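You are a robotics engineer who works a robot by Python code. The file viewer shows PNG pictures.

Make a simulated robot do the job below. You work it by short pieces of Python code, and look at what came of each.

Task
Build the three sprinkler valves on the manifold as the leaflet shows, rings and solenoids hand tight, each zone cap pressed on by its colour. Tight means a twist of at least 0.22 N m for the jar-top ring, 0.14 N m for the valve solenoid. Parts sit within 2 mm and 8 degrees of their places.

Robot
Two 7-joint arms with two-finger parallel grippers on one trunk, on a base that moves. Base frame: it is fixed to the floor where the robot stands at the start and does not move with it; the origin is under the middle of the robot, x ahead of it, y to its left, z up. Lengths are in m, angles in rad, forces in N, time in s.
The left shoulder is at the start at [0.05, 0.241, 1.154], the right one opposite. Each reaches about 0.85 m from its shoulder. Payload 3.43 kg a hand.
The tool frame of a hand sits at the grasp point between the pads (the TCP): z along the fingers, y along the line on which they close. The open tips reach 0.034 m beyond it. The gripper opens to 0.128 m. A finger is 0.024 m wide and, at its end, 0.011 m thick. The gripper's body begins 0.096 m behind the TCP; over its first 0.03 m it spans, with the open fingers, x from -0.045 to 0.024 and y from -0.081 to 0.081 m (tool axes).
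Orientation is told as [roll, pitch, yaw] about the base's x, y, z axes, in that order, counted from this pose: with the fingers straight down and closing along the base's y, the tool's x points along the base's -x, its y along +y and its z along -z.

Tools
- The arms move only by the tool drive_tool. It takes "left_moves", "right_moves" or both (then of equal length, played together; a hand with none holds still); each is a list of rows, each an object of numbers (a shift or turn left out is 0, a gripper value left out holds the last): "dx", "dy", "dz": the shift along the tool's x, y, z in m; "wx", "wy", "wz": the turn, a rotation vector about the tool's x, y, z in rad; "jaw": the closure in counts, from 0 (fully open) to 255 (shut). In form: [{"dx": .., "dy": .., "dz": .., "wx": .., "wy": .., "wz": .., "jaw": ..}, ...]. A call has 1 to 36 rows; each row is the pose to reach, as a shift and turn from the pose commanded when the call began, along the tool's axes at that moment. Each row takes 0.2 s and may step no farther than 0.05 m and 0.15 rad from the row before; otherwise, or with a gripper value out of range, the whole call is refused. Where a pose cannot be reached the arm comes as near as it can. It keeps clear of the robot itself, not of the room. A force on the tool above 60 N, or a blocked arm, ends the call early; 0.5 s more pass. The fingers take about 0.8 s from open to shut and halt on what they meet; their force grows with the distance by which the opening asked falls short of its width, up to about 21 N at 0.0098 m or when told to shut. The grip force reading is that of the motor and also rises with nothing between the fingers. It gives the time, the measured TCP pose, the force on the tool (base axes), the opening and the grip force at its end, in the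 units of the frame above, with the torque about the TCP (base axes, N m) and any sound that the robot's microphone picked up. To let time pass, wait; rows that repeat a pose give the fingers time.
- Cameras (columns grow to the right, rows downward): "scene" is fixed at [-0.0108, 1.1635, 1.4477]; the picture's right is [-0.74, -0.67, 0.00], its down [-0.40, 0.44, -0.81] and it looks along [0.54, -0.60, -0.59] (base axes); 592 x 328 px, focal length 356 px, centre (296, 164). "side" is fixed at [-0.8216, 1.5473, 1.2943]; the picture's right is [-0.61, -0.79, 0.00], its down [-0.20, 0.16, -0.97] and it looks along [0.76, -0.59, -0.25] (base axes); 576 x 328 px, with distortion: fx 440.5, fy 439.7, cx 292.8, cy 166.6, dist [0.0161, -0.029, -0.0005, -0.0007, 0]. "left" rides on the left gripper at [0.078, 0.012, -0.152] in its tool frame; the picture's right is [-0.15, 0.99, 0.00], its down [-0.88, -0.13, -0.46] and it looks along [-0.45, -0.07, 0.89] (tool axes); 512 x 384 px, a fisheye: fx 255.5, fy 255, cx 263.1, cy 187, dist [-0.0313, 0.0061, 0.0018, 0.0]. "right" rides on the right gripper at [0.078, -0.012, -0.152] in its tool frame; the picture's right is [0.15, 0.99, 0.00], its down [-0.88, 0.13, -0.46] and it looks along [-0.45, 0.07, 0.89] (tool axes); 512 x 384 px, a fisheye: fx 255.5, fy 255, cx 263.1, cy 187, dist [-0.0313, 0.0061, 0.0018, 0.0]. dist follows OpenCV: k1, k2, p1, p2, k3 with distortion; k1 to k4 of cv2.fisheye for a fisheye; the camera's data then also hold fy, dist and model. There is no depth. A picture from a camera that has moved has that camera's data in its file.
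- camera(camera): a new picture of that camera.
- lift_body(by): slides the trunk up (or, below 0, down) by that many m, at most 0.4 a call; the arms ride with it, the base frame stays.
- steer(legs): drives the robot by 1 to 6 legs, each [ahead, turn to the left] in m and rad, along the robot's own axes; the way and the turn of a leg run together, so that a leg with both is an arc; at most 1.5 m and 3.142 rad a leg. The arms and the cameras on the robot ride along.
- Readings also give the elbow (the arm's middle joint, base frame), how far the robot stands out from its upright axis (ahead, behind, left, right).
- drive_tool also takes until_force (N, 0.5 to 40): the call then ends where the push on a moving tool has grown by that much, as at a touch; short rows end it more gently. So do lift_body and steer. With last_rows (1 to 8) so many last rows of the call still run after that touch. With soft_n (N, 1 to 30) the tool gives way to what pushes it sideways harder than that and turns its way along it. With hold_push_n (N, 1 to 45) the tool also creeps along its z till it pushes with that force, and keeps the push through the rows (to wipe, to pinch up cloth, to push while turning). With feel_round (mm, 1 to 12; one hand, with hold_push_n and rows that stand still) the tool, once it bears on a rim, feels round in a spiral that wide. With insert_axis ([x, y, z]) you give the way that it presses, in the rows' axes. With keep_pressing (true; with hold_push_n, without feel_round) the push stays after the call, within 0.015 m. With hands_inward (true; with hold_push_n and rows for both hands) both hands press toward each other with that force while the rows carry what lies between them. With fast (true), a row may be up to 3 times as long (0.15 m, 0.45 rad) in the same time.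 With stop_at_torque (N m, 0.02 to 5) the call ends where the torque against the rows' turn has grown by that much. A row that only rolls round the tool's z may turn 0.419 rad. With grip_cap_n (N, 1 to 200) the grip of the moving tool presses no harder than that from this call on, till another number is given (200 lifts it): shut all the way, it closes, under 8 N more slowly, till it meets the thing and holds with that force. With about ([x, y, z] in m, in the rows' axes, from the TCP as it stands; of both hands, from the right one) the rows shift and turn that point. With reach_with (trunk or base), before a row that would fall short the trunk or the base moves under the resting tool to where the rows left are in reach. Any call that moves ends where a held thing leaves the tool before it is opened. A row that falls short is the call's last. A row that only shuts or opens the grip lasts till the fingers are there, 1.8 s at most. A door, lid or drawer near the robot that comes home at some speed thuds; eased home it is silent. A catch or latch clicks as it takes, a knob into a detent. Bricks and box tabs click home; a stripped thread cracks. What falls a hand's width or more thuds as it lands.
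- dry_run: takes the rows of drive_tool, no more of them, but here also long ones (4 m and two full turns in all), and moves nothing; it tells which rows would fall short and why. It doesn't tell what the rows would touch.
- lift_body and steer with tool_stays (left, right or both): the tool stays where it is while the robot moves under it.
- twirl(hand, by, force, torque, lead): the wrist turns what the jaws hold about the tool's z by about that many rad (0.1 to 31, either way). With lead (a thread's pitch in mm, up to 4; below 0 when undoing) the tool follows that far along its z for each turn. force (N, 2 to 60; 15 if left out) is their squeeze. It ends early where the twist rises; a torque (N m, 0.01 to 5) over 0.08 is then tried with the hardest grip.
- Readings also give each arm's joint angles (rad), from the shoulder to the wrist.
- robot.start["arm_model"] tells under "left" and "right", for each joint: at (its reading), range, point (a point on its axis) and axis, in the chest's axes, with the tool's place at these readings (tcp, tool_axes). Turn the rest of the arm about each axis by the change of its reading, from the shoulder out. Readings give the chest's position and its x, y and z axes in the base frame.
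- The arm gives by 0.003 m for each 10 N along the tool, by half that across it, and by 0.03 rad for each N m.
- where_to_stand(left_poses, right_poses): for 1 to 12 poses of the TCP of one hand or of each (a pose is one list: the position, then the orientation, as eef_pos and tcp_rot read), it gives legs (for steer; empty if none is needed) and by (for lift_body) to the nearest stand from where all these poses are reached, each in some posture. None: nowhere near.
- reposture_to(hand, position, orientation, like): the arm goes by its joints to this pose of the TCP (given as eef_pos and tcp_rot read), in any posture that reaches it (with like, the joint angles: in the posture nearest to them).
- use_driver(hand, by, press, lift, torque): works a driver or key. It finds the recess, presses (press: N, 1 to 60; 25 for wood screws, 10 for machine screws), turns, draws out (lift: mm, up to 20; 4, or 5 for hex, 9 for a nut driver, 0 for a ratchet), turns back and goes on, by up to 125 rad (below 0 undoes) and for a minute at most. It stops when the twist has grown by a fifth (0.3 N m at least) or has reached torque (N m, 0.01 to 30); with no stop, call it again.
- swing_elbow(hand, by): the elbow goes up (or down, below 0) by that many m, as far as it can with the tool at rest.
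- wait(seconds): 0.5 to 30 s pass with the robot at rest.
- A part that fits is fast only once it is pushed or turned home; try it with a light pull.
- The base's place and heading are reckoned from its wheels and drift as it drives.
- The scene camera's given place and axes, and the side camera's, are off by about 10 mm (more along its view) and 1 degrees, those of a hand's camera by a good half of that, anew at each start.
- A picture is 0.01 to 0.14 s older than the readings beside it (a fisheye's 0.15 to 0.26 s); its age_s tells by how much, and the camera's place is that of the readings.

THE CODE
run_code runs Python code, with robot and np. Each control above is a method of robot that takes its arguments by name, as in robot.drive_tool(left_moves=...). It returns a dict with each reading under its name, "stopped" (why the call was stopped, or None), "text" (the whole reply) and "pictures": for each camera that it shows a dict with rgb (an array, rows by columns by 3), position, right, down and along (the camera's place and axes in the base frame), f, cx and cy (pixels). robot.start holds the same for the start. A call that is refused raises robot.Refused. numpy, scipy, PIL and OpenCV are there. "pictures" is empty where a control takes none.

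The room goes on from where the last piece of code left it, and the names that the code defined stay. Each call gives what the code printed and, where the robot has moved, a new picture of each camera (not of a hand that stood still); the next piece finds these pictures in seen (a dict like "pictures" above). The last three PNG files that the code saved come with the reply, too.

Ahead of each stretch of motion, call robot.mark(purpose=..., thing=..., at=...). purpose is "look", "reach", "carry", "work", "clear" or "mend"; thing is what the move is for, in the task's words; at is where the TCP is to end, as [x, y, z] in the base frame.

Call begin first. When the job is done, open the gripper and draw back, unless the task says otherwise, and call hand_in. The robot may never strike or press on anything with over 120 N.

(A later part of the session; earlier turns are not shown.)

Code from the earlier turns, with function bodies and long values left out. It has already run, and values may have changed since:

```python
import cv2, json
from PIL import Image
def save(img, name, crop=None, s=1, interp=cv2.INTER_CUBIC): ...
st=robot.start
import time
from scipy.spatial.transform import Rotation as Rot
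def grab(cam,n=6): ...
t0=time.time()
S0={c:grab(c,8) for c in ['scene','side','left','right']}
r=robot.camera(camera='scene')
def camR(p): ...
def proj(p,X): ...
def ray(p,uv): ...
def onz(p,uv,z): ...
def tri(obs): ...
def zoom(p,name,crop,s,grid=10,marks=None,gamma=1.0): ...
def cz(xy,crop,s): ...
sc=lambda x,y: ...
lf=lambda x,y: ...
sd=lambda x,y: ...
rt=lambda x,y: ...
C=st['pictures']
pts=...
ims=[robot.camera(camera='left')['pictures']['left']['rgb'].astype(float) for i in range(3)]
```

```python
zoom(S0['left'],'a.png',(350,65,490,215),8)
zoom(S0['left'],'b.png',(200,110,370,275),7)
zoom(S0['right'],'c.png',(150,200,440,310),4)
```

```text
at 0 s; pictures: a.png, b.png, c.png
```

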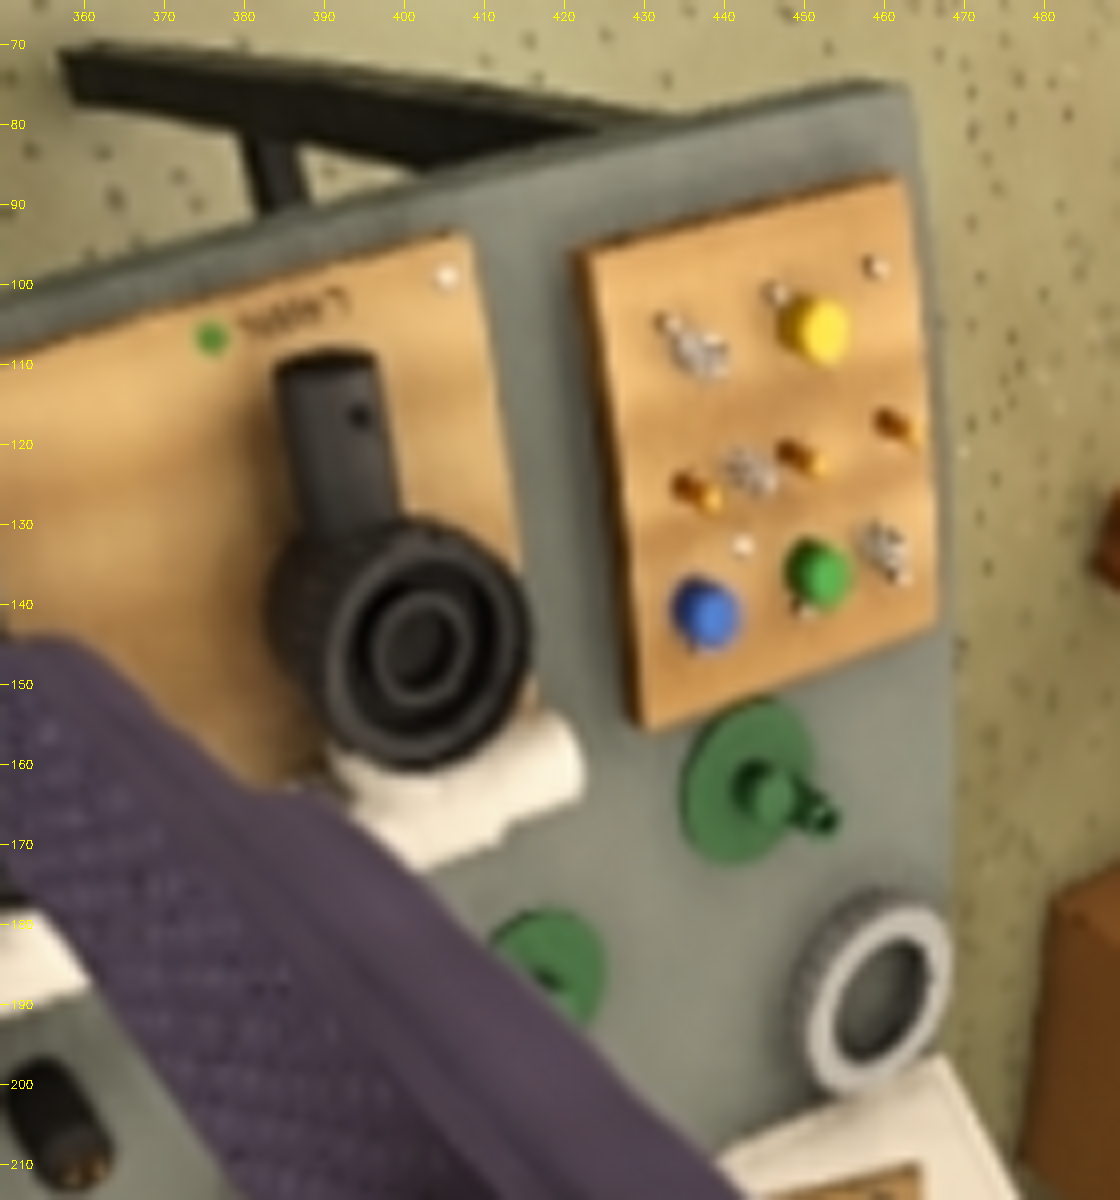

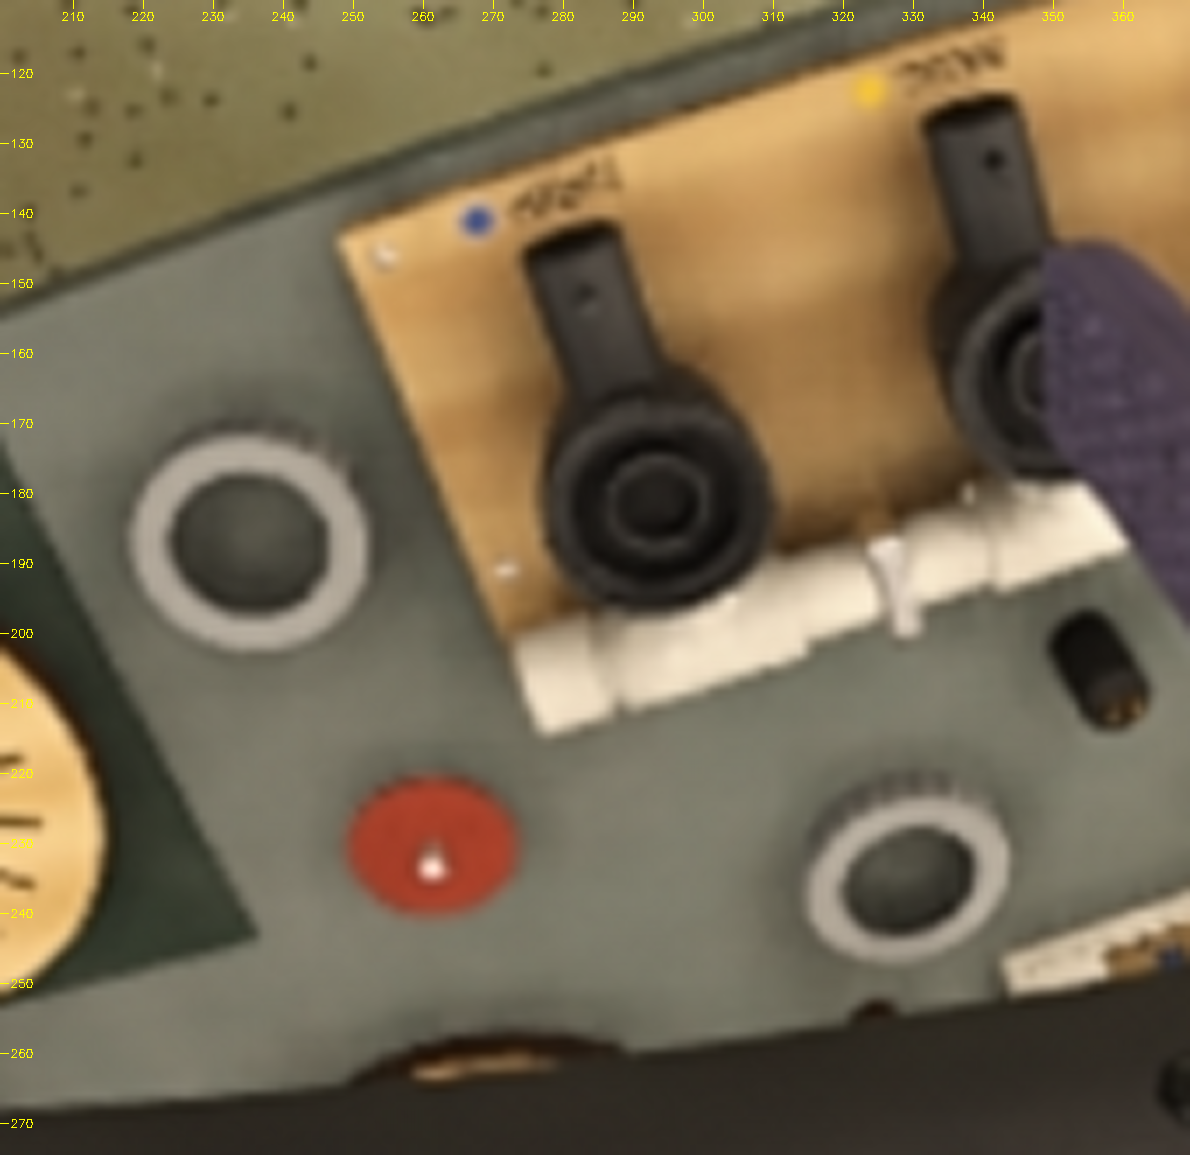

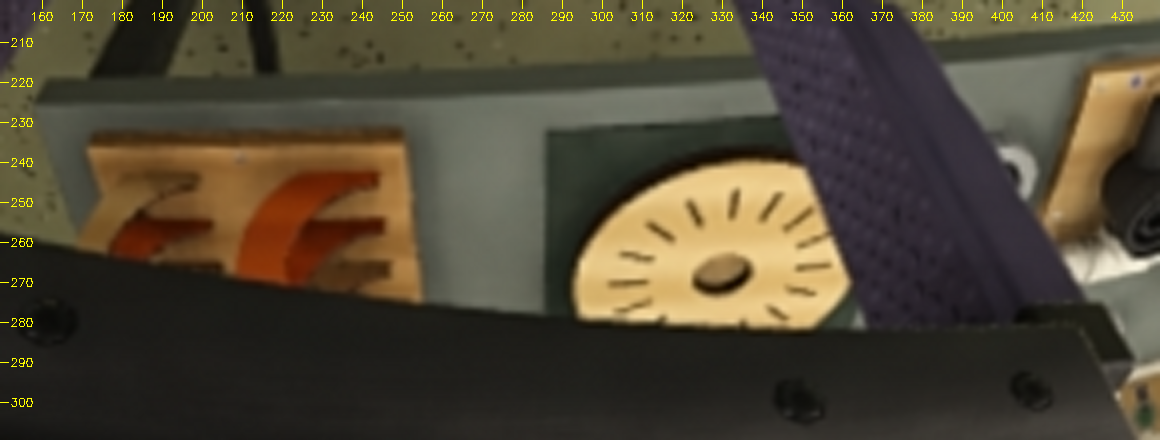

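```python
from scipy.optimize import least_squares
sA=lambda x,y:cz((x,y),(250,60),8); sB=lambda x,y:cz((x,y),(120,170),7); sC=lambda x,y:cz((x,y),(200,135),8)
lA=lambda x,y:cz((x,y),(350,65),8); lB=lambda x,y:cz((x,y),(200,110),7); rC=lambda x,y:cz((x,y),(150,200),4)
O={
'vL':dict(scene=sC(490,657),left=lA(422,646),side=sd(497,357),right=rt(675,374)),
'vM':dict(scene=sC(675,450),side=sd(605,318),right=rt(535,404)),
'vR':dict(scene=sC(838,271),left=lB(657,505),side=sd(702,286),right=rt(358,450)),
'ringR':dict(scene=sC(993,204),left=lB(250,542),side=sd(803,310)),
'ringM':dict(scene=sC(373,263),left=lB(909,879)),
'ringL':dict(scene=sB(190,570),left=lA(879,1000),side=sd(100,430),right=rt(688,524)),
'diaTop':dict(scene=sC(709,123),left=lB(432,867)),
'yel':dict(scene=sB(784,785),left=lA(824,332),side=sd(349,487)),
'blue':dict(scene=sB(708,573),left=lA(714,617),side=sd(339,438),right=rt(733,350)),
'green':dict(scene=sB(616,672),left=lA(825,577),side=sd(286,458)),
'dotB':dict(scene=sC(1042,401),left=lB(477,221),right=rt(325,243)),
'dotY':dict(scene=sC(901,586),left=lB(869,91),right=rt(508,217)),
'dotG':dict(scene=sC(733,802),left=lA(211,339),right=rt(652,193)),
'scr1':dict(scene=sC(609,959),left=lA(447,276)),
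'scr2':dict(scene=sC(1072,358),left=lB(385,257),right=rt(270,248)),
'mat1':dict(scene=sA(353,660),left=lB(259,937)),
'mat2':dict(scene=sA(972,568),right=rC(546,131),side=sd(1042,267)),
'hole':dict(scene=sA(672,580),right=rC(722,274),side=sd(878,254)),
'tabR':dict(scene=sA(1200,335),right=rC(36,104),side=sd(1216,212)),
'tabL':dict(left=lA(908,92),side=sd(325,590)),
'tr1':dict(scene=sB(1007,688),left=lA(592,256),side=sd(467,488)),
'tr2':dict(scene=sB(768,996),left=lA(905,180),side=sd(315,548)),
'tr3':dict(scene=sB(414,790),left=lA(938,624),side=sd(186,490)),
'tr4':dict(scene=sB(675,518),left=lA(648,731)),
'b1port':dict(scene=sB(450,566),left=lA(824,819)),
'b2port':dict(scene=sB(533,329),right=rt(585,545),side=sd(283,378)),
'leafR':dict(scene=sC(219,272),side=sd(432,315)),
}
cams=['scene','side','left','right']
def pert(p,d):
    q=dict(p); R=Rot.from_rotvec(d[3:6]).as_matrix()
    q['position']=p['position']+d[:3]
    for k in ['right','down','along']: q[k]=R@p[k]
    return q
names=list(O); X0=np.array([tri([(S0[c],uv) for c,uv in O[n].items()])[0] for n in names])
sig={'scene':[.01]*3+[.017]*3,'side':[.01]*3+[.017]*3,'left':[.004]*3+[.007]*3,'right':[.004]*3+[.007]*3}
def res(x):
    cs={c:pert(S0[c],x[6*i:6*i+6]) for i,c in enumerate(cams)}; X=x[24:].reshape(-1,3); r=[]
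    for n,Xi in zip(names,X):
        for c,uv in O[n].items(): r+=list((proj(cs[c],Xi)[0]-uv)/.5)
    for i,c in enumerate(cams): r+=list(x[6*i:6*i+6]/sig[c])
    g=lambda n:X[names.index(n)][2]
    for grp in [['vL','vM','vR'],['dotB','dotY','dotG'],['mat1','mat2','tabR','tabL'],['ringR','ringM','ringL'],['tr1','tr2','tr3','tr4']]:
        r+=[(g(a)-g(grp[0]))/.001 for a in grp[1:]]
    return np.array(r)
s=least_squares(res,np.r_[np.zeros(24),X0.ravel()],loss='soft_l1')
CS={c:pert(S0[c],s.x[6*i:6*i+6]) for i,c in enumerate(cams)}
print(s.x[:24].reshape(4,6)); X=s.x[24:].reshape(-1,3)
for n,Xi in zip(names,X): print(n,Xi,{c:np.round(proj(CS[c],Xi)[0]-uv,1).tolist() for c,uv in O[n].items()})
PT=dict(zip(names,X)); zt=PT['mat1'][2]
for n,uv,h in [('dia1',sA(308,746),.003),('dia2',sA(408,465),.003),('dia3',sA(525,241),.003),('bon3',sA(350,228),.004),('sol2',sA(463,412),0),('sol3',sA(192,295),0),('sol1',sC(385,460),0),('bon1',sB(505,595),.004),('bon2',sB(582,383),.004),('tabfar',sA(328,130),0),('pumpkin',sC(410,10),.01),('candle',sC(115,520),0),('stem',sC(268,208),0)]:
    PT[n]=onz(CS['scene'],uv,zt+h); print(n,PT[n])
```

```text
[[ 0.004  -0.0052 -0.0145  0.0143  0.0164 -0.0086]
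 [ 0.0003  0.0097  0.003   0.0112  0.0059  0.0176]
 [ 0.0003 -0.0012  0.0025  0.      0.0035  0.0002]
 [-0.001   0.0008 -0.0013 -0.007  -0.0028  0.0081]]
vL [0.5034 0.725  0.7537] {'scene': [-0.0, -0.3], 'left': [0.1, 0.3], 'side': [0.0, 0.8], 'right': [0.1, -1.0]}
vM [0.5281 0.6093 0.7536] {'scene': [0.2, -0.3], 'side': [-0.1, 1.1], 'right': [0.2, 0.2]}
vR [0.5539 0.4915 0.7536] {'scene': [-0.1, -0.4], 'left': [-0.0, 0.2], 'side': [0.1, 0.4], 'right': [0.3, -0.4]}
ringR [0.5713 0.3683 0.7068] {'scene': [0.0, 0.2], 'left': [-0.1, -0.0], 'side': [-0.2, -0.2]}
ringM [0.7375 0.5723 0.7069] {'scene': [-0.0, 0.1], 'left': [-0.0, -0.0]}
ringL [0.6663 0.9729 0.7068] {'scene': [0.1, -0.2], 'left': [0.3, -0.3], 'side': [-0.1, 0.2], 'right': [-0.4, 0.4]}
diaTop [0.7026 0.4058 0.7083] {'scene': [-0.2, -0.2], 'left': [-0.0, -0.2]}
yel [0.429  0.8921 0.7187] {'scene': [-0.1, -0.0], 'left': [0.1, 0.0], 'side': [0.3, 0.1]}
blue [0.5154 0.8535 0.7186] {'scene': [0.2, 0.2], 'left': [0.0, 0.1], 'side': [0.0, 0.1], 'right': [0.1, 0.4]}
green [0.506  0.9011 0.7179] {'scene': [0.3, 0.1], 'left': [0.2, 0.3], 'side': [-0.0, 0.1]}
dotB [0.4801 0.4524 0.7042] {'scene': [0.1, -0.2], 'left': [0.1, 0.0], 'right': [-0.1, -0.1]}
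dotY [0.4552 0.5692 0.7043] {'scene': [-0.0, -0.2], 'left': [0.2, -0.0], 'right': [-0.3, -0.2]}
dotG [0.4309 0.6858 0.7041] {'scene': [0.1, -0.1], 'left': [0.1, 0.0], 'right': [-0.1, -0.1]}
scr1 [0.416  0.7601 0.7038] {'scene': [0.1, 0.1], 'left': [0.0, 0.1]}
scr2 [0.4875 0.4238 0.7024] {'scene': [-0.1, 0.2], 'left': [-0.2, -0.0], 'right': [0.1, 0.2]}
mat1 [0.7406 0.3353 0.6896] {'scene': [-0.3, -0.1], 'left': [-0.1, -0.2]}
mat2 [0.5676 0.0741 0.6902] {'scene': [-0.2, 0.2], 'right': [-0.1, -0.1], 'side': [-0.1, 0.2]}
hole [0.6528 0.2053 0.7086] {'scene': [-0.0, 0.2], 'right': [-0.0, 0.1], 'side': [0.1, -0.1]}
tabR [ 0.6051 -0.2253  0.6892] {'scene': [0.3, 0.1], 'right': [0.1, 0.3], 'side': [0.2, -0.5]}
tabL [0.356  0.9546 0.6894] {'left': [-0.3, -0.3], 'side': [-0.6, -0.5]}
tr1 [0.41   0.8101 0.7046] {'scene': [-0.2, 0.1], 'left': [-0.0, -0.1], 'side': [0.3, -0.2]}
tr2 [0.3832 0.9399 0.7044] {'scene': [-0.5, 0.1], 'left': [0.0, -0.1], 'side': [1.2, -0.3]}
tr3 [0.5281 0.9704 0.7046] {'scene': [0.1, -0.1], 'left': [-0.1, -0.2], 'side': [-0.7, -0.1]}
tr4 [0.5554 0.8404 0.7051] {'scene': [-0.1, 0.2], 'left': [-0.3, -0.0]}
b1port [0.5866 0.9135 0.7193] {'scene': [0.1, 0.1], 'left': [0.1, 0.1]}
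b2port [0.6634 0.823  0.7174] {'scene': [0.2, 0.2], 'right': [-0.1, 0.0], 'side': [-0.2, -0.2]}
leafR [0.7981 0.6066 0.6905] {'scene': [-0.0, 0.0], 'side': [0.0, -0.0]}
dia1 [0.705  0.4033 0.6926]
dia2 [0.8365 0.1856 0.6926]
dia3 [ 0.9585 -0.0581  0.6926]
bon3 [ 1.0454 -0.0003  0.6936]
sol2 [0.8552 0.1197 0.6896]
sol3 [1.0592 0.1192 0.6896]
sol1 [0.6581 0.6388 0.6896]
bon1 [0.5821 0.8989 0.6936]
bon2 [0.6473 0.8165 0.6936]
tabfar [ 1.1574 -0.103   0.6896]
pumpkin [0.8783 0.4237 0.6996]
candle [0.7088 0.7304 0.6896]
stem [0.8185 0.5625 0.6896]
at 0 s; pictures: none, as the robot has not moved
```

```python
H=0.208
U=np.array([np.cos(H),np.sin(H),0]);V=np.array([-np.sin(H),np.cos(H),0])
def uv(X): X=np.asarray(X); return np.array([X@U,X@V,X[2]])
def xyz(u,v,z): return u*U+v*V+np.array([0,0,z])
for n in PT: print(n,uv(PT[n]))
mk=[]
for z in np.arange(0,1.3,.1):
    for x in [0,.1,.2,.3]: mk.append([x,0.0,z])
zoom(CS['side'],'a.png',(380,0,576,328),4,20,marks=proj(CS['side'],mk))
zoom(CS['scene'],'b.png',(400,0,592,328),4,20,marks=proj(CS['scene'],mk))
def P6(n,dz=0.02,yaw=H,pitch=0): return list(PT[n]+[0,0,dz])+[0,pitch,yaw]
for nm,kw in [('far',dict(right_poses=[P6('sol3'),P6('bon3'),P6('dia3')])),('valves',dict(right_poses=[P6('vL'),P6('vR'),P6('dia2'),P6('dia3')])),('left',dict(left_poses=[P6('vL'),P6('vR'),P6('ringL'),P6('yel')]))]:
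    print(nm,robot.where_to_stand(**kw))
```

```text
vL [0.6423 0.6054 0.7537]
vM [0.6426 0.4871 0.7536]
vR [0.6435 0.3666 0.7536]
ringR [0.6351 0.2424 0.7068]
ringM [0.8398 0.4077 0.7069]
ringL [0.8528 0.8143 0.7068]
diaTop [0.7712 0.252  0.7083]
yel [0.604  0.7843 0.7187]
blue [0.6806 0.7287 0.7186]
green [0.6812 0.7772 0.7179]
dotB [0.5632 0.3435 0.7042]
dotY [0.5629 0.463  0.7043]
dotG [0.5632 0.582  0.7041]
scr1 [0.564  0.6579 0.7038]
scr2 [0.5645 0.314  0.7024]
mat1 [0.7939 0.1751 0.6896]
mat2 [ 0.5707 -0.0447  0.6902]
hole [0.6811 0.066  0.7086]
tabR [ 0.5455 -0.3454  0.6892]
tabL [0.5455 0.8605 0.6894]
tr1 [0.5684 0.708  0.7046]
tr2 [0.569  0.8405 0.7044]
tr3 [0.7171 0.8404 0.7046]
tr4 [0.717  0.7076 0.7051]
b1port [0.7626 0.7727 0.7193]
b2port [0.8191 0.6683 0.7174]
leafR [0.9061 0.4287 0.6905]
dia1 [0.773  0.249  0.6926]
dia2 [0.8568 0.0089 0.6926]
dia3 [ 0.9259 -0.2548  0.6926]
bon3 [ 1.0228 -0.2162  0.6936]
sol2 [ 0.8615 -0.0595  0.6896]
sol3 [ 1.061  -0.1021  0.6896]
sol1 [0.7758 0.4891 0.6896]
bon1 [0.7551 0.7593 0.6936]
bon2 [0.8019 0.6653 0.6936]
tabfar [ 1.1112 -0.3398  0.6896]
pumpkin [0.9468 0.2332 0.6996]
candle [0.8444 0.5683 0.6896]
stem [0.917  0.3814 0.6896]
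far {'stopped': None, 'text': 'legs: [[0.0, 0.244], [0.3092, 0.0], [0.0, 0.803]]\nby: -0.2', 'legs': [[0.0, 0.244], [0.3092, 0.0], [0.0, 0.803]], 'by': -0.2, 'pictures': {}}
valves {'stopped': None, 'text': 'legs: [[0.0, 0.464], [0.3354, 0.0], [0.0, 1.107]]\nby: -0.1', 'legs': [[0.0, 0.464], [0.3354, 0.0], [0.0, 1.107]], 'by': -0.1, 'pictures': {}}
left {'stopped': None, 'text': 'legs: [[0.0, 0.895], [0.4802, 0.0], [0.0, -0.895]]\nby: 0.0', 'legs': [[0.0, 0.895], [0.4802, 0.0], [0.0, -0.895]], 'by': 0.0, 'pictures': {}}
at 0 s; pictures: scene, side, a.png, b.png
```

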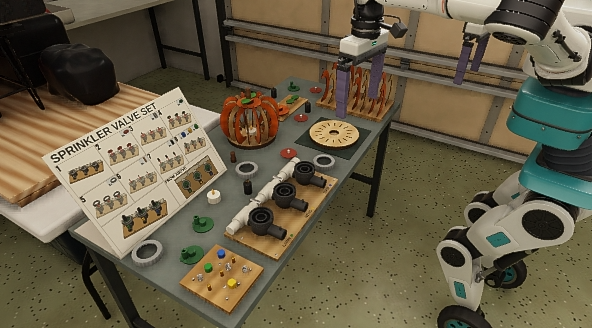

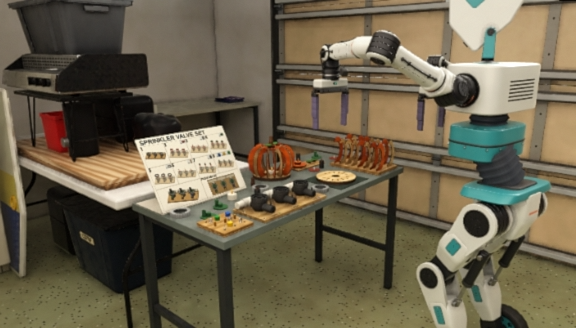

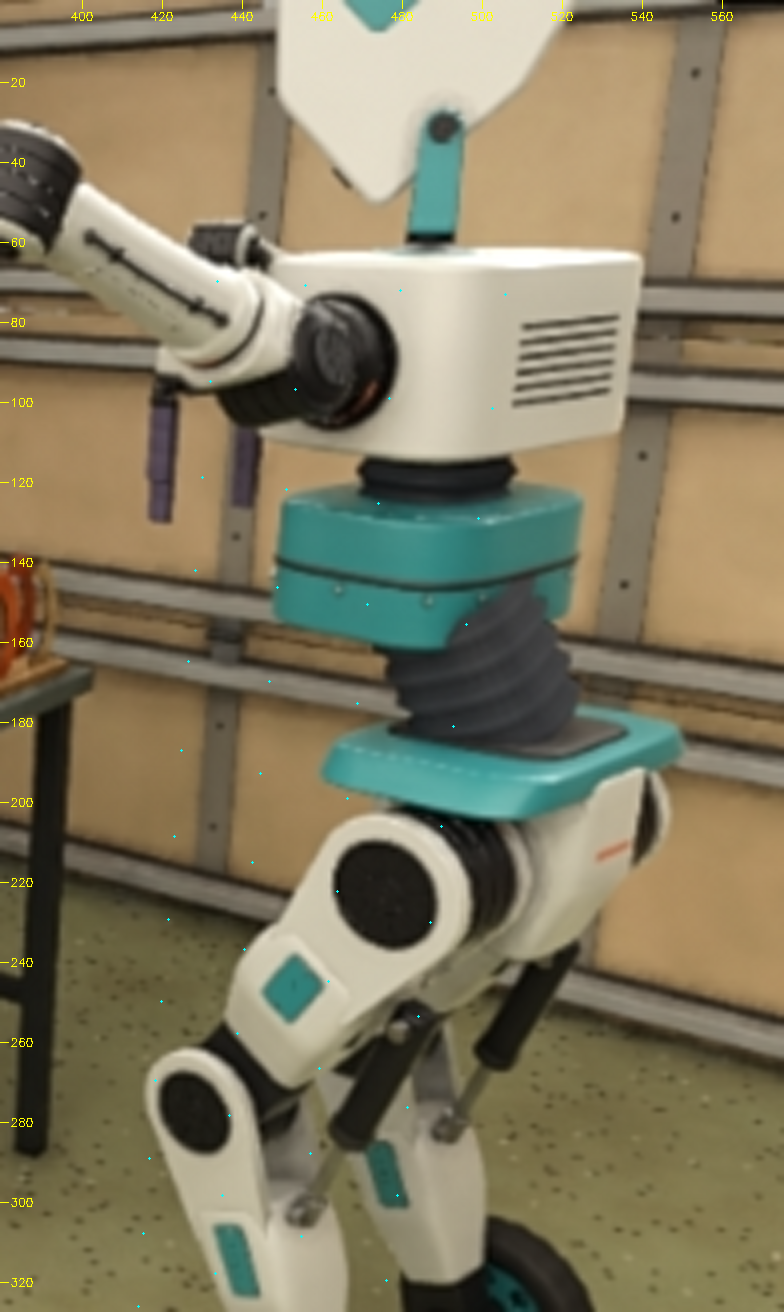

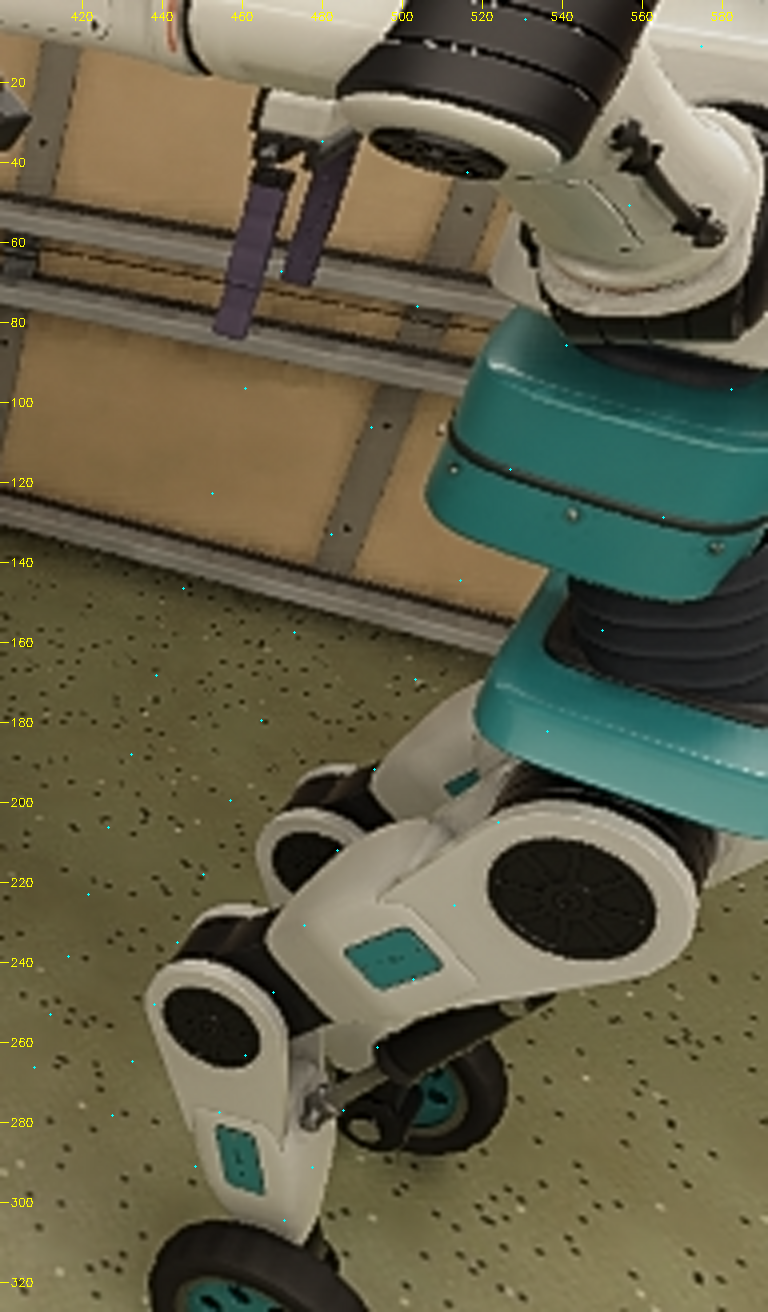

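```python
AM=robot.start['arm_model']
R0=np.diag([-1.,1,-1])
def rpy2R(rpy): return Rot.from_euler('xyz',rpy).as_matrix()@R0
def R2rpy(R): return Rot.from_matrix(R@R0).as_euler('xyz')
def rod(a,t):
    K=np.array([[0,-a[2],a[1]],[a[2],0,-a[0]],[-a[1],a[0],0]]); return np.eye(3)+np.sin(t)*K+(1-np.cos(t))*K@K
MD={h:dict(at=np.array(AM[h]['at']),rng=np.array(AM[h]['range']),pt=np.array(AM[h]['point']),ax=np.array(AM[h]['axis'])/np.linalg.norm(AM[h]['axis'],axis=1)[:,None],tcp=np.array(AM[h]['tcp']),R=np.array(AM[h]['tool_axes']).T) for h in AM}
def fk(h,q):
    m=MD[h]; R=np.eye(3); t=np.zeros(3); ps=[];axs=[]
    for i in range(7):
        ps.append(R@m['pt'][i]+t); axs.append(R@m['ax'][i])
        Ri=rod(m['ax'][i],q[i]-m['at'][i]); ti=m['pt'][i]-Ri@m['pt'][i]
        t=R@ti+t; R=R@Ri
    return R@m['tcp']+t,R@m['R'],np.array(ps),np.array(axs)
def ik(h,p,R,q0,it=60,mg=0.05):
    q=np.array(q0,float); rg=MD[h]['rng']
    for k in range(it):
        P,Rr,ps,axs=fk(h,q); e=np.r_[p-P,.3*Rot.from_matrix(R@Rr.T).as_rotvec()]
        if np.linalg.norm(e)<2e-4: break
        J=np.vstack([np.cross(axs,P-ps).T,.3*axs.T]); W=np.ones(7)
        for _ in range(2):
            Jw=J*W; dq=W*(Jw.T@np.linalg.solve(Jw@Jw.T+1e-4*np.eye(6),e))
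            W[((q<=rg[:,0]+mg+1e-6)&(dq<0))|((q>=rg[:,1]-mg-1e-6)&(dq>0))]=0
        dq*=min(1,.3/(np.abs(dq).max()+1e-9)); q=np.clip(q+dq,rg[:,0]+mg,rg[:,1]-mg)
    return q,np.linalg.norm(e),ps
def inchest(u,v,z,yaw,stand,pitch=0):
    uc,vc,phi,zc=stand; c,s=np.cos(phi),np.sin(phi)
    p=np.array([c*(u-uc)+s*(v-vc),-s*(u-uc)+c*(v-vc),z-zc]); return p,rpy2R([0,pitch,yaw-phi])
tg={'right':[('dia1',.773,.249,.73),('dia2',.857,.009,.73),('dia3',.926,-.255,.73),('bon3',1.023,-.216,.735),('sol2',.861,-.06,.74),('sol3',1.061,-.102,.74),('vR',.643,.367,.79),('vRhi',.643,.367,.88),('vM',.643,.487,.79),('vMhi',.643,.487,.88),('ringR',.635,.242,.73),('ringM',.84,.408,.73)],
'left':[('dia1',.773,.249,.73),('vR',.643,.367,.79),('vRhi',.643,.367,.88),('vM',.643,.487,.79),('vL',.643,.605,.79),('vLhi',.643,.605,.88),('capR',.585,.367,.77),('yel',.604,.784,.74),('spr',.69,.82,.74),('bon1',.755,.76,.735),('bon2',.8,.665,.735),('ringL',.853,.814,.73),('ringM',.84,.408,.73),('sol1',.776,.489,.74)]}
for stand in [(.36,.25,.25,1.03),(.36,.22,.15,1.03),(.36,.27,.3,1.0)]:
    print(stand)
    for h in tg:
        for n,u,v,z in tg[h]:
            p,R=inchest(u,v,z,0,stand); q,e,ps=ik(h,p,R,MD[h]['at'])
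            sh=MD[h]['pt'][1]; print('  ',h,n,p.round(2),'wr %.3f'%np.linalg.norm(p+[0,0,.236]-sh),'err %.3f'%e,q.round(2),ps[3].round(2))
```

```text
0.000 [ 1.51 -0.27 -1.53  1.41 -1.64  1.62 -1.22] [ 0.34 -0.14 -0.02]
   right vMhi [ 0.33  0.16 -0.15] wr 0.498 err 0.000 [ 1.68 -0.28 -1.39  1.37 -1.5   1.74 -1.23] [ 0.34 -0.14  0.04]
   right ringR [ 0.26 -0.08 -0.3 ] wr 0.278 err 0.000 [ 1.33  0.49 -1.62  2.33 -1.83  1.6  -1.06] [ 0.32 -0.37 -0.07]
   right ringM [ 0.5   0.03 -0.3 ] wr 0.535 err 0.000 [ 1.4   0.02 -1.51  1.14 -1.75  1.55 -1.77] [ 0.36 -0.23 -0.05]
   left dia1 [ 0.4 -0.1 -0.3] wr 0.495 err 0.211 [-1.1   2.52  1.05  2.26  1.59 -0.81  1.35] [0.29 0.41 0.11]
   left vR [ 0.3   0.04 -0.24] wr 0.321 err 0.066 [-1.1   2.52  1.15  2.34  1.75 -1.09  1.35] [0.29 0.41 0.11]
   left vRhi [ 0.3   0.04 -0.15] wr 0.333 err 0.052 [-1.1   2.52  1.75  2.25  1.83 -1.58  1.48] [0.29 0.41 0.12]
   left vM [ 0.33  0.16 -0.24] wr 0.294 err 0.000 [-0.92  2.52  0.84  2.27  1.82 -1.03  1.13] [0.26 0.41 0.15]
   left vL [ 0.36  0.27 -0.24] wr 0.314 err 0.000 [-0.65  2.32  0.43  2.2   1.89 -0.97  0.68] [0.2  0.46 0.16]
   left vLhi [ 0.36  0.27 -0.15] wr 0.325 err 0.000 [-0.43  2.29  0.5   2.15  2.11 -1.2   0.56] [0.15 0.47 0.18]
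   left capR [ 0.25  0.06 -0.26] wr 0.270 err 0.065 [-1.1   2.52  1.1   2.46  1.65 -1.05  1.52] [0.29 0.41 0.11]
   left yel [ 0.37  0.46 -0.29] wr 0.389 err 0.000 [-0.47  1.84  0.11  1.9   1.69 -1.15  0.13] [0.11 0.54 0.07]
   left spr [ 0.46  0.47 -0.29] wr 0.474 err 0.000 [-0.92  2.13  0.41  1.5   2.   -1.04 -0.07] [0.2  0.5  0.09]
   left bon1 [ 0.51  0.4  -0.3 ] wr 0.488 err 0.000 [-1.07  2.35  0.52  1.42  2.09 -1.01  0.04] [0.26 0.45 0.09]
   left bon2 [ 0.53  0.29 -0.3 ] wr 0.485 err 0.011 [-1.1   2.52  0.61  1.5   2.08 -0.97  0.28] [0.29 0.41 0.1 ]
   left ringL [ 0.62  0.42 -0.3 ] wr 0.600 err 0.056 [-1.1   2.52  0.37  1.14  2.41 -0.93 -0.22] [0.29 0.42 0.1 ]
   left ringM [ 0.5   0.03 -0.3 ] wr 0.503 err 0.137 [-1.1   2.52  0.92  1.93  1.8  -0.88  0.88] [0.29 0.41 0.11]
   left sol1 [ 0.46  0.13 -0.29] wr 0.431 err 0.056 [-1.1   2.52  0.86  1.92  1.81 -0.97  0.84] [0.29 0.41 0.11]
(0.36, 0.22, 0.15, 1.03)
   right dia1 [ 0.41 -0.03 -0.3 ] wr 0.423 err 0.000 [ 1.36  0.34 -1.53  1.74 -1.77  1.58 -1.59] [ 0.34 -0.33 -0.06]
   right dia2 [ 0.46 -0.28 -0.3 ] wr 0.417 err 0.000 [ 1.3   0.96 -1.43  1.77 -1.73  1.53 -2.19] [ 0.24 -0.48 -0.05]
   right dia3 [ 0.49 -0.55 -0.3 ] wr 0.543 err 0.016 [ 1.48  1.18 -1.65  1.19 -1.57  1.39 -2.95] [ 0.19 -0.52 -0.01]
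   right bon3 [ 0.59 -0.53 -0.3 ] wr 0.616 err 0.049 [ 1.59  0.89 -1.86  0.83 -1.44  1.33 -2.95] [ 0.26 -0.47 -0.02]
   right sol2 [ 0.45 -0.35 -0.29] wr 0.422 err 0.000 [ 1.3   1.12 -1.39  1.75 -1.7   1.53 -2.37] [ 0.2  -0.51 -0.04]
   right sol3 [ 0.65 -0.42 -0.29] wr 0.625 err 0.027 [ 1.53  0.57 -1.75  0.57 -1.45  1.39 -2.95] [ 0.32 -0.39 -0.03]
   right vR [ 0.3   0.1  -0.24] wr 0.427 err 0.000 [ 1.5  -0.09 -1.53  1.73 -1.64  1.63 -1.17] [ 0.36 -0.19 -0.02]
   right vRhi [ 0.3   0.1  -0.15] wr 0.435 err 0.000 [ 1.66 -0.11 -1.37  1.69 -1.46  1.75 -1.17] [ 0.35 -0.19  0.03]
   right vM [ 0.32  0.22 -0.24] wr 0.536 err 0.057 [ 1.74 -0.35 -1.76  1.29 -1.34  1.35 -1.27] [ 0.33 -0.12 -0.02]
   right vMhi [ 0.32  0.22 -0.15] wr 0.543 err 0.059 [ 1.93 -0.35 -1.62  1.21 -1.21  1.46 -1.31] [ 0.33 -0.12  0.04]
   right ringR [ 0.28 -0.02 -0.3 ] wr 0.323 err 0.000 [ 1.36  0.29 -1.63  2.16 -1.8   1.59 -1.12] [ 0.35 -0.31 -0.06]
   right ringM [ 0.5   0.11 -0.3 ] wr 0.579 err 0.000 [ 1.41 -0.28 -1.53  0.78 -1.74  1.52 -1.93] [ 0.34 -0.14 -0.05]
   left dia1 [ 0.41 -0.03 -0.3 ] wr 0.459 err 0.158 [-1.1   2.52  0.99  2.15  1.72 -0.86  1.23] [0.29 0.41 0.11]
   left vR [ 0.3   0.1  -0.24] wr 0.287 err 0.021 [-1.1   2.52  1.11  2.34  1.73 -1.15  1.45] [0.29 0.41 0.11]
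   left vRhi [ 0.3   0.1  -0.15] wr 0.300 err 0.046 [-1.1   2.52  1.44  2.26  1.96 -1.44  1.44] [0.28 0.41 0.12]
   left vM [ 0.32  0.22 -0.24] wr 0.270 err 0.000 [-0.66  2.45  0.5   2.36  1.86 -0.88  1.03] [0.21 0.43 0.18]
   left vL [ 0.34  0.34 -0.24] wr 0.303 err 0.000 [-0.44  2.05  0.23  2.23  1.78 -1.12  0.63] [0.13 0.51 0.12]
   left vLhi [ 0.34  0.34 -0.15] wr 0.315 err 0.000 [-0.2   2.06  0.29  2.19  2.   -1.35  0.54] [0.1  0.51 0.14]
   left capR [ 0.24  0.11 -0.26] wr 0.235 err 0.027 [-1.1   2.52  1.05  2.46  1.67 -1.09  1.56] [0.29 0.41 0.11]
   left yel [ 0.33  0.52 -0.29] wr 0.397 err 0.000 [ 0.11  1.87 -0.55  1.86  1.76 -1.09 -0.  ] [0.06 0.54 0.08]
   left spr [ 0.42  0.54 -0.29] wr 0.478 err 0.000 [-0.76  1.93  0.3   1.48  1.91 -1.12 -0.13] [0.14 0.53 0.07]
   left bon1 [ 0.47  0.47 -0.3 ] wr 0.485 err 0.000 [-0.97  2.16  0.42  1.44  2.04 -1.03 -0.01] [0.21 0.49 0.09]
   left bon2 [ 0.5   0.37 -0.3 ] wr 0.474 err 0.000 [-1.04  2.38  0.51  1.5   2.08 -0.98  0.22] [0.26 0.45 0.1 ]
   left ringL [ 0.58  0.51 -0.3 ] wr 0.596 err 0.040 [-1.1   2.52  0.06  1.    2.81 -0.93 -0.52] [0.28 0.42 0.1 ]
   left ringM [ 0.5   0.11 -0.3 ] wr 0.475 err 0.085 [-1.1   2.52  0.85  1.85  1.84 -0.92  0.87] [0.29 0.41 0.11]
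   left sol1 [ 0.45  0.2  -0.29] wr 0.407 err 0.006 [-1.1   2.52  0.77  1.84  1.85 -1.    0.83] [0.29 0.41 0.1 ]
(0.36, 0.27, 0.3, 1.0)
   right dia1 [ 0.39 -0.14 -0.27] wr 0.354 err 0.000 [ 1.37  0.71 -1.46  2.04 -1.71  1.62 -1.52] [ 0.29 -0.43 -0.05]
   right dia2 [ 0.4  -0.4  -0.27] wr 0.382 err 0.000 [ 1.29  1.35 -1.36  1.92 -1.65  1.53 -2.28] [ 0.13 -0.54 -0.02]
   right dia3 [ 0.39 -0.67 -0.27] wr 0.545 err 0.040 [ 1.99  1.49 -2.15  1.31 -1.57  1.4  -2.95] [ 0.09 -0.55  0.01]
   right bon3 [ 0.49 -0.66 -0.26] wr 0.608 err 0.056 [ 1.52  1.23 -1.6   0.99 -1.63  1.44 -2.95] [ 0.17 -0.53  0.01]
   right sol2 [ 0.38 -0.46 -0.26] wr 0.399 err 0.000 [ 1.28  1.49 -1.34  1.85 -1.61  1.52 -2.49] [ 0.09 -0.55 -0.01]
   right sol3 [ 0.56 -0.56 -0.26] wr 0.603 err 0.027 [ 1.47  0.95 -1.44  0.78 -1.68  1.53 -2.95] [ 0.25 -0.48  0.  ]
   right vR [ 0.3   0.01 -0.21] wr 0.354 err 0.000 [ 1.53  0.2  -1.45  2.04 -1.56  1.69 -1.01] [ 0.36 -0.28 -0.01]
   right vRhi [ 0.3   0.01 -0.12] wr 0.372 err 0.000 [ 1.69  0.18 -1.29  1.97 -1.34  1.8  -1.01] [ 0.36 -0.28  0.04]
   right vM [ 0.33  0.12 -0.21] wr 0.463 err 0.000 [ 1.56 -0.15 -1.48  1.55 -1.59  1.67 -1.14] [ 0.35 -0.18 -0.  ]
   right vMhi [ 0.33  0.12 -0.12] wr 0.477 err 0.000 [ 1.72 -0.17 -1.34  1.48 -1.43  1.78 -1.16] [ 0.35 -0.17  0.05]
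   right ringR [ 0.25 -0.11 -0.27] wr 0.246 err 0.000 [ 1.37  0.61 -1.54  2.44 -1.74  1.64 -1.02] [ 0.31 -0.4  -0.05]
   right ringM [ 0.5  -0.01 -0.27] wr 0.506 err 0.000 [ 1.43  0.17 -1.48  1.32 -1.72  1.6  -1.7 ] [ 0.36 -0.27 -0.04]
   left dia1 [ 0.39 -0.14 -0.27] wr 0.512 err 0.230 [-1.1   2.52  1.14  2.28  1.63 -0.83  1.33] [0.29 0.41 0.11]
   left vR [ 0.3   0.01 -0.21] wr 0.341 err 0.086 [-1.1   2.52  1.27  2.33  1.83 -1.14  1.31] [0.29 0.41 0.11]
   left vRhi [ 0.3   0.01 -0.12] wr 0.360 err 0.077 [-1.1   2.52  1.82  2.23  1.87 -1.58  1.42] [0.29 0.41 0.12]
   left vM [ 0.33  0.12 -0.21] wr 0.309 err 0.000 [-1.1   2.52  1.17  2.21  1.82 -1.26  1.17] [0.29 0.41 0.11]
   left vL [ 0.37  0.24 -0.21] wr 0.320 err 0.000 [-0.65  2.42  0.54  2.17  2.01 -1.    0.67] [0.21 0.44 0.18]
   left vLhi [ 0.37  0.24 -0.12] wr 0.340 err 0.000 [-0.45  2.4   0.62  2.09  2.22 -1.23  0.55] [0.17 0.44 0.21]
   left capR [ 0.24  0.03 -0.23] wr 0.289 err 0.079 [-1.1   2.52  1.24  2.46  1.76 -1.1   1.46] [0.29 0.41 0.11]
   left yel [ 0.38  0.42 -0.26] wr 0.380 err 0.000 [-0.54  1.98  0.22  1.93  1.8  -1.13  0.16] [0.13 0.52 0.1 ]
   left spr [ 0.48  0.43 -0.26] wr 0.467 err 0.000 [-0.89  2.22  0.45  1.53  2.04 -1.09 -0.03] [0.21 0.48 0.11]
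   left bon1 [ 0.52  0.35 -0.26] wr 0.486 err 0.000 [-1.04  2.44  0.57  1.44  2.13 -1.06  0.08] [0.27 0.43 0.11]
   left bon2 [ 0.54  0.25 -0.26] wr 0.488 err 0.021 [-1.1   2.52  0.77  1.54  2.01 -1.07  0.35] [0.29 0.41 0.1 ]
   left ringL [ 0.63  0.37 -0.27] wr 0.598 err 0.058 [-1.1   2.52  0.54  1.17  2.27 -1.02 -0.12] [0.29 0.41 0.1 ]
   left ringM [ 0.5  -0.01 -0.27] wr 0.516 err 0.156 [-1.1   2.52  1.01  1.96  1.81 -0.92  0.88] [0.29 0.41 0.11]
   left sol1 [ 0.46  0.09 -0.26] wr 0.441 err 0.073 [-1.1   2.52  0.98  1.94  1.83 -1.03  0.85] [0.29 0.41 0.11]
at 0 s; pictures: none, as the robot has not moved
```

```python
ST=dict(robot.start)
def pose(h,s=None):
    s=s or ST; return np.array(s[h+'_eef_pos'],float),rpy2R(s[h+'_tcp_rot'])
def mkrow(p0,Rc,p,R,jaw=None):
    d=Rc.T@(np.asarray(p)-p0); w=Rot.from_matrix(Rc.T@R).as_rotvec()
    r=dict(dx=float(d[0]),dy=float(d[1]),dz=float(d[2]),wx=float(w[0]),wy=float(w[1]),wz=float(w[2]))
    if jaw is not None: r['jaw']=int(round(jaw))
    return r
best=0
for q4 in np.linspace(.035,.6,20):
    q=MD['right']['at'].copy(); q[3]=q4; P_,R_,ps,_=fk('right',q); d=np.linalg.norm(ps[5]-ps[1]); best=max(best,d)
    if q4<.1 or q4>.55: print(round(q4,2),round(d,4))
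print(best)
def test(h,lst,stand):
    p0,Rc=pose(h); rows=[]
    for u,v,z,yaw in lst:
        p,R=inchest(u,v,z,yaw,stand); rows.append(mkrow(p0,Rc,p+[0,0,1.153],R))
    r=robot.dry_run(**{h+'_moves':rows}); return r['text']
sd_=(.385,.21,.2,1.08)
print(test('right',[(.643,.367,.88,0),(.643,.367,.78,0),(.643,.487,.88,0),(.643,.487,.78,0)],sd_))
print(test('right',[(.8,0,.9,-.3),(1.061,-.102,.82,-.6),(1.061,-.102,.735,-.6),(1.023,-.216,.80,-.6),(1.023,-.216,.73,-.6)],sd_))
print(test('left',[(.643,.605,.88,0),(.643,.487,.80,0),(.643,.367,.80,0),(.585,.367,.77,0)],sd_))
print(test('left',[(.8,.75,.88,0),(.853,.814,.73,0)],sd_))
```

```text
0.04 0.6106
0.06 0.611
0.09 0.6112
0.57 0.5967
0.6 0.5946
0.6113479319337088
right hand would fall short: row 3, 4 (row 3: the arm would meet the robot's body; short by 0.066 m and 0.0 rad; no clear posture reaches the last pose from here; it does with the tool turned by [0.227, 0.14, 0.0] rad about the base axes; with reach_with the robot looks for a place from which the rows are in reach)
every row is in reach
left hand would fall short: row 3, 4 (row 3: joint 1, 2 at its end (1 is at the shoulder); short by 0.03 m and 0.0 rad; the last pose is in reach with the trunk moved by -0.25 m; with reach_with the robot looks for a place from which the rows are in reach)
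left hand would fall short: row 2 (row 2: joint 1, 2 at its end (1 is at the shoulder); short by 0.068 m and 0.0 rad; another posture of the arm reaches the last pose; with reach_with the robot looks for a place from which the rows are in reach)
at 0 s; pictures: scene, side
```

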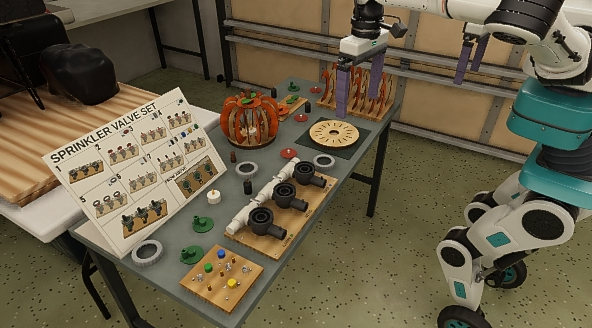

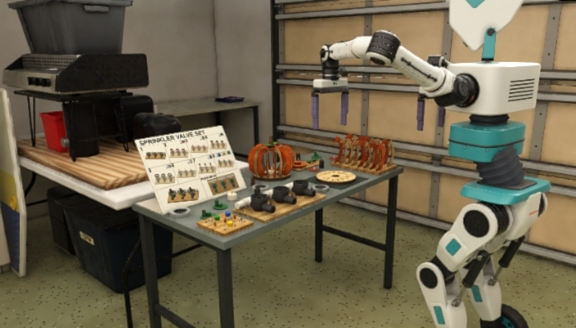

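```python
def testm(lst,stand):
    p0,Rc=pose('right'); rows=[]
    for u,v,z,yaw in lst:
        p,R=inchest(u,v,z,yaw,stand); p[1]*=-1; R=rpy2R([0,0,-(yaw-stand[2])]); rows.append(mkrow(p0,Rc,p+[0,0,1.153],R))
    return robot.dry_run(right_moves=rows)['text']
for sd_ in [(.345,.24,.55,1.07),(.35,.25,.52,1.07)]:
    print(sd_)
    print(test('right',[(.643,.367,.88,0),(.643,.367,.78,0),(.643,.487,.88,0),(.643,.487,.78,0),(.643,.605,.86,0),(.643,.605,.78,0)],sd_))
    print(test('right',[(.643,.367,.88,0),(.635,.242,.73,0),(.635,.242,.80,0),(.773,.249,.73,0),(.84,.408,.8,0),(.84,.408,.73,0),(.776,.489,.74,0)],sd_))
    print(test('right',[(.8,0,.9,-.3),(1.061,-.102,.85,-.6),(1.061,-.102,.735,-.6),(1.023,-.216,.85,-.8),(1.023,-.216,.73,-.8),(.926,-.255,.85,-1.2),(.926,-.255,.73,-1.2)],sd_))
    print(testm([(.643,.605,.88,0),(.643,.487,.80,0),(.643,.367,.80,0),(.585,.367,.77,0),(.585,.367,.77,1)],sd_))
    print(testm([(.643,.605,.88,1.2),(.755,.76,.85,1.2),(.755,.76,.73,1.2),(.80,.665,.85,1.2),(.80,.665,.73,1.2)],sd_))
# pumpkin, rack, leaflet heights
for n,o in {'pumpTop':[(CS['scene'],sc(511,75)),(CS['side'],sd(556,58))],'leafTR':[(CS['scene'],cz((745,60),(30,75),5)),(CS['side'],cz((775,87),(125,115),8))],'leafTL':[(CS['scene'],cz((60,412),(30,75),5)),(CS['side'],cz((76,200),(125,115),8))],'leafBL':[(CS['scene'],cz((455,920),(30,75),5)),(CS['side'],cz((303,797),(125,115),8))],'rib':[(CS['scene'],sA(605,82)),(CS['side'],sd(890,60))],'rackc':[(CS['scene'],sA(525,343)),(CS['side'],sd(852,190))],'rackc2':[(CS['scene'],sA(1045,480)),(CS['side'],sd(1085,235)),(CS['right'],rC(403,145))],'b3port':[(CS['scene'],sA(333,178)),(CS['side'],sd(776,135))]}.items():
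    X,e=tri(o); print(n,uv(X),e)
print(uv(onz(CS['scene'],sA(333,178),.719)))
```

```text
(0.345, 0.24, 0.55, 1.07)
right hand would fall short: row 5, 6 (row 5: the arm would meet the robot's body; short by 0.005 m and 0.0 rad; no clear posture reaches the last pose from here; it does with the base 0.1 m ahead and 0.0 to the left; it does with the tool turned by [0.262, 0.052, 0.0] rad about the base axes; with reach_with the robot looks for a place from which the rows are in reach)
right hand would fall short: row 3 (row 3: joint 4 at its end (1 is at the shoulder); short by 0.013 m and 0.0 rad; another posture of the arm reaches the last pose; with reach_with the robot looks for a place from which the rows are in reach)
every row is in reach
every row is in reach
every row is in reach
(0.35, 0.25, 0.52, 1.07)
right hand would fall short: row 5, 6 (row 5: the arm would meet the robot's body; short by 0.007 m and 0.0 rad; no clear posture reaches the last pose from here; it does with the base 0.1 m ahead and 0.0 to the left; it does with the tool turned by [0.244, 0.07, 0.0] rad about the base axes; with reach_with the robot looks for a place from which the rows are in reach)
right hand would fall short: row 3 (row 3: joint 4 at its end (1 is at the shoulder); short by 0.034 m and 0.0 rad; another posture of the arm reaches the last pose; with reach_with the robot looks for a place from which the rows are in reach)
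every row is in reach
every row is in reach
every row is in reach
pumpTop [0.9594 0.2115 0.8827] [[0.3, -0.1], [-0.2, 0.1]]
leafTR [1.0576 0.4275 0.9532] [[0.2, -0.1], [-0.2, 0.0]]
leafTL [1.049  0.8589 0.9586] [[0.3, 0.0], [-0.1, -0.0]]
leafBL [0.9005 0.8585 0.6944] [[0.5, -0.1], [-0.3, -0.0]]
rib [ 0.8424 -0.1738  0.8368] [[-0.1, 0.1], [0.1, -0.1]]
rackc [ 0.8611 -0.1328  0.6988] [[0.3, -0.2], [-0.3, 0.2]]
rackc2 [ 0.5657 -0.1227  0.705 ] [[-0.9, -0.5], [0.9, 0.3], [0.8, 0.1]]
b3port [ 1.0465 -0.2378  0.712 ] [[0.1, -0.1], [-0.1, 0.1]]
[ 1.0386 -0.2232  0.719 ]
at 0 s; pictures: scene, side
```

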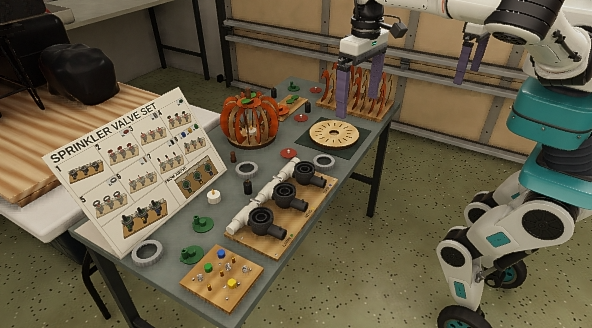

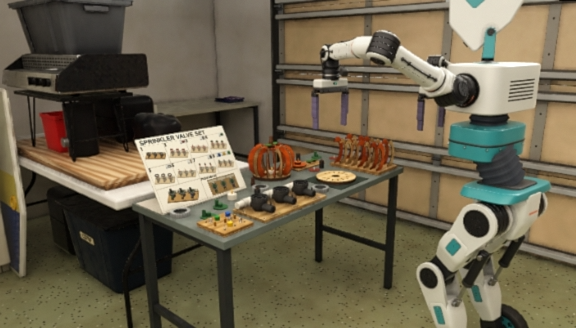

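```python
sh=lambda t:t[:130]
for sd_ in [(.345,.25,.6,1.10),(.335,.26,.62,1.10),(.335,.26,.62,1.153),(.345,.26,.6,1.12)]:
    print(sd_)
    print(' vL',sh(test('right',[(.643,.367,.88,0),(.643,.487,.84,0),(.643,.605,.83,0),(.643,.605,.78,0)],sd_)))
    print(' ringR',sh(test('right',[(.643,.367,.88,0),(.65,.3,.8,0),(.635,.242,.76,0),(.635,.242,.726,0)],sd_)))
    print(' far',sh(test('right',[(.8,0,.9,-.3),(1.061,-.102,.85,-.6),(1.061,-.102,.735,-.6),(1.023,-.216,.85,-.8),(1.023,-.216,.73,-.8)],sd_)))
    print(' capR',sh(testm([(.643,.605,.88,0),(.643,.487,.80,0),(.643,.367,.80,0),(.585,.367,.77,0),(.585,.367,.77,1)],sd_)))
    print(' bon',sh(testm([(.643,.605,.88,1.2),(.755,.76,.85,1.2),(.755,.76,.73,1.2),(.80,.665,.85,1.2),(.80,.665,.73,1.2)],sd_)))
```

```text
(0.345, 0.25, 0.6, 1.1)
 vL every row is in reach
 ringR every row is in reach
 far every row is in reach
 capR every row is in reach
 bon every row is in reach
(0.335, 0.26, 0.62, 1.1)
 vL every row is in reach
 ringR right hand would fall short: row 3 (row 3: joint 4 at its end (1 is at the shoulder); short by 0.019 m and 0.0 rad; another postur
 far right hand would fall short: row 1 (row 1: joint 4 at its end (1 is at the shoulder); short by 0.236 m and 0.454 rad; another post
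 capR every row is in reach
 bon every row is in reach
(0.335, 0.26, 0.62, 1.153)
 vL every row is in reach
 ringR every row is in reach
 far right hand would fall short: row 1, 5 (row 1: joint 4 at its end (1 is at the shoulder); short by 0.266 m and 0.506 rad; the last 
 capR every row is in reach
 bon right hand would fall short: row 3, 5 (row 3: the arm is stretched; short by 0.016 m and 0.0 rad; the last pose is in reach with t
(0.345, 0.26, 0.6, 1.12)
 vL every row is in reach
 ringR every row is in reach
 far right hand would fall short: row 1 (row 1: joint 4 at its end (1 is at the shoulder); short by 0.245 m and 0.471 rad; another post
 capR every row is in reach
 bon every row is in reach
at 0 s; pictures: scene, side
```

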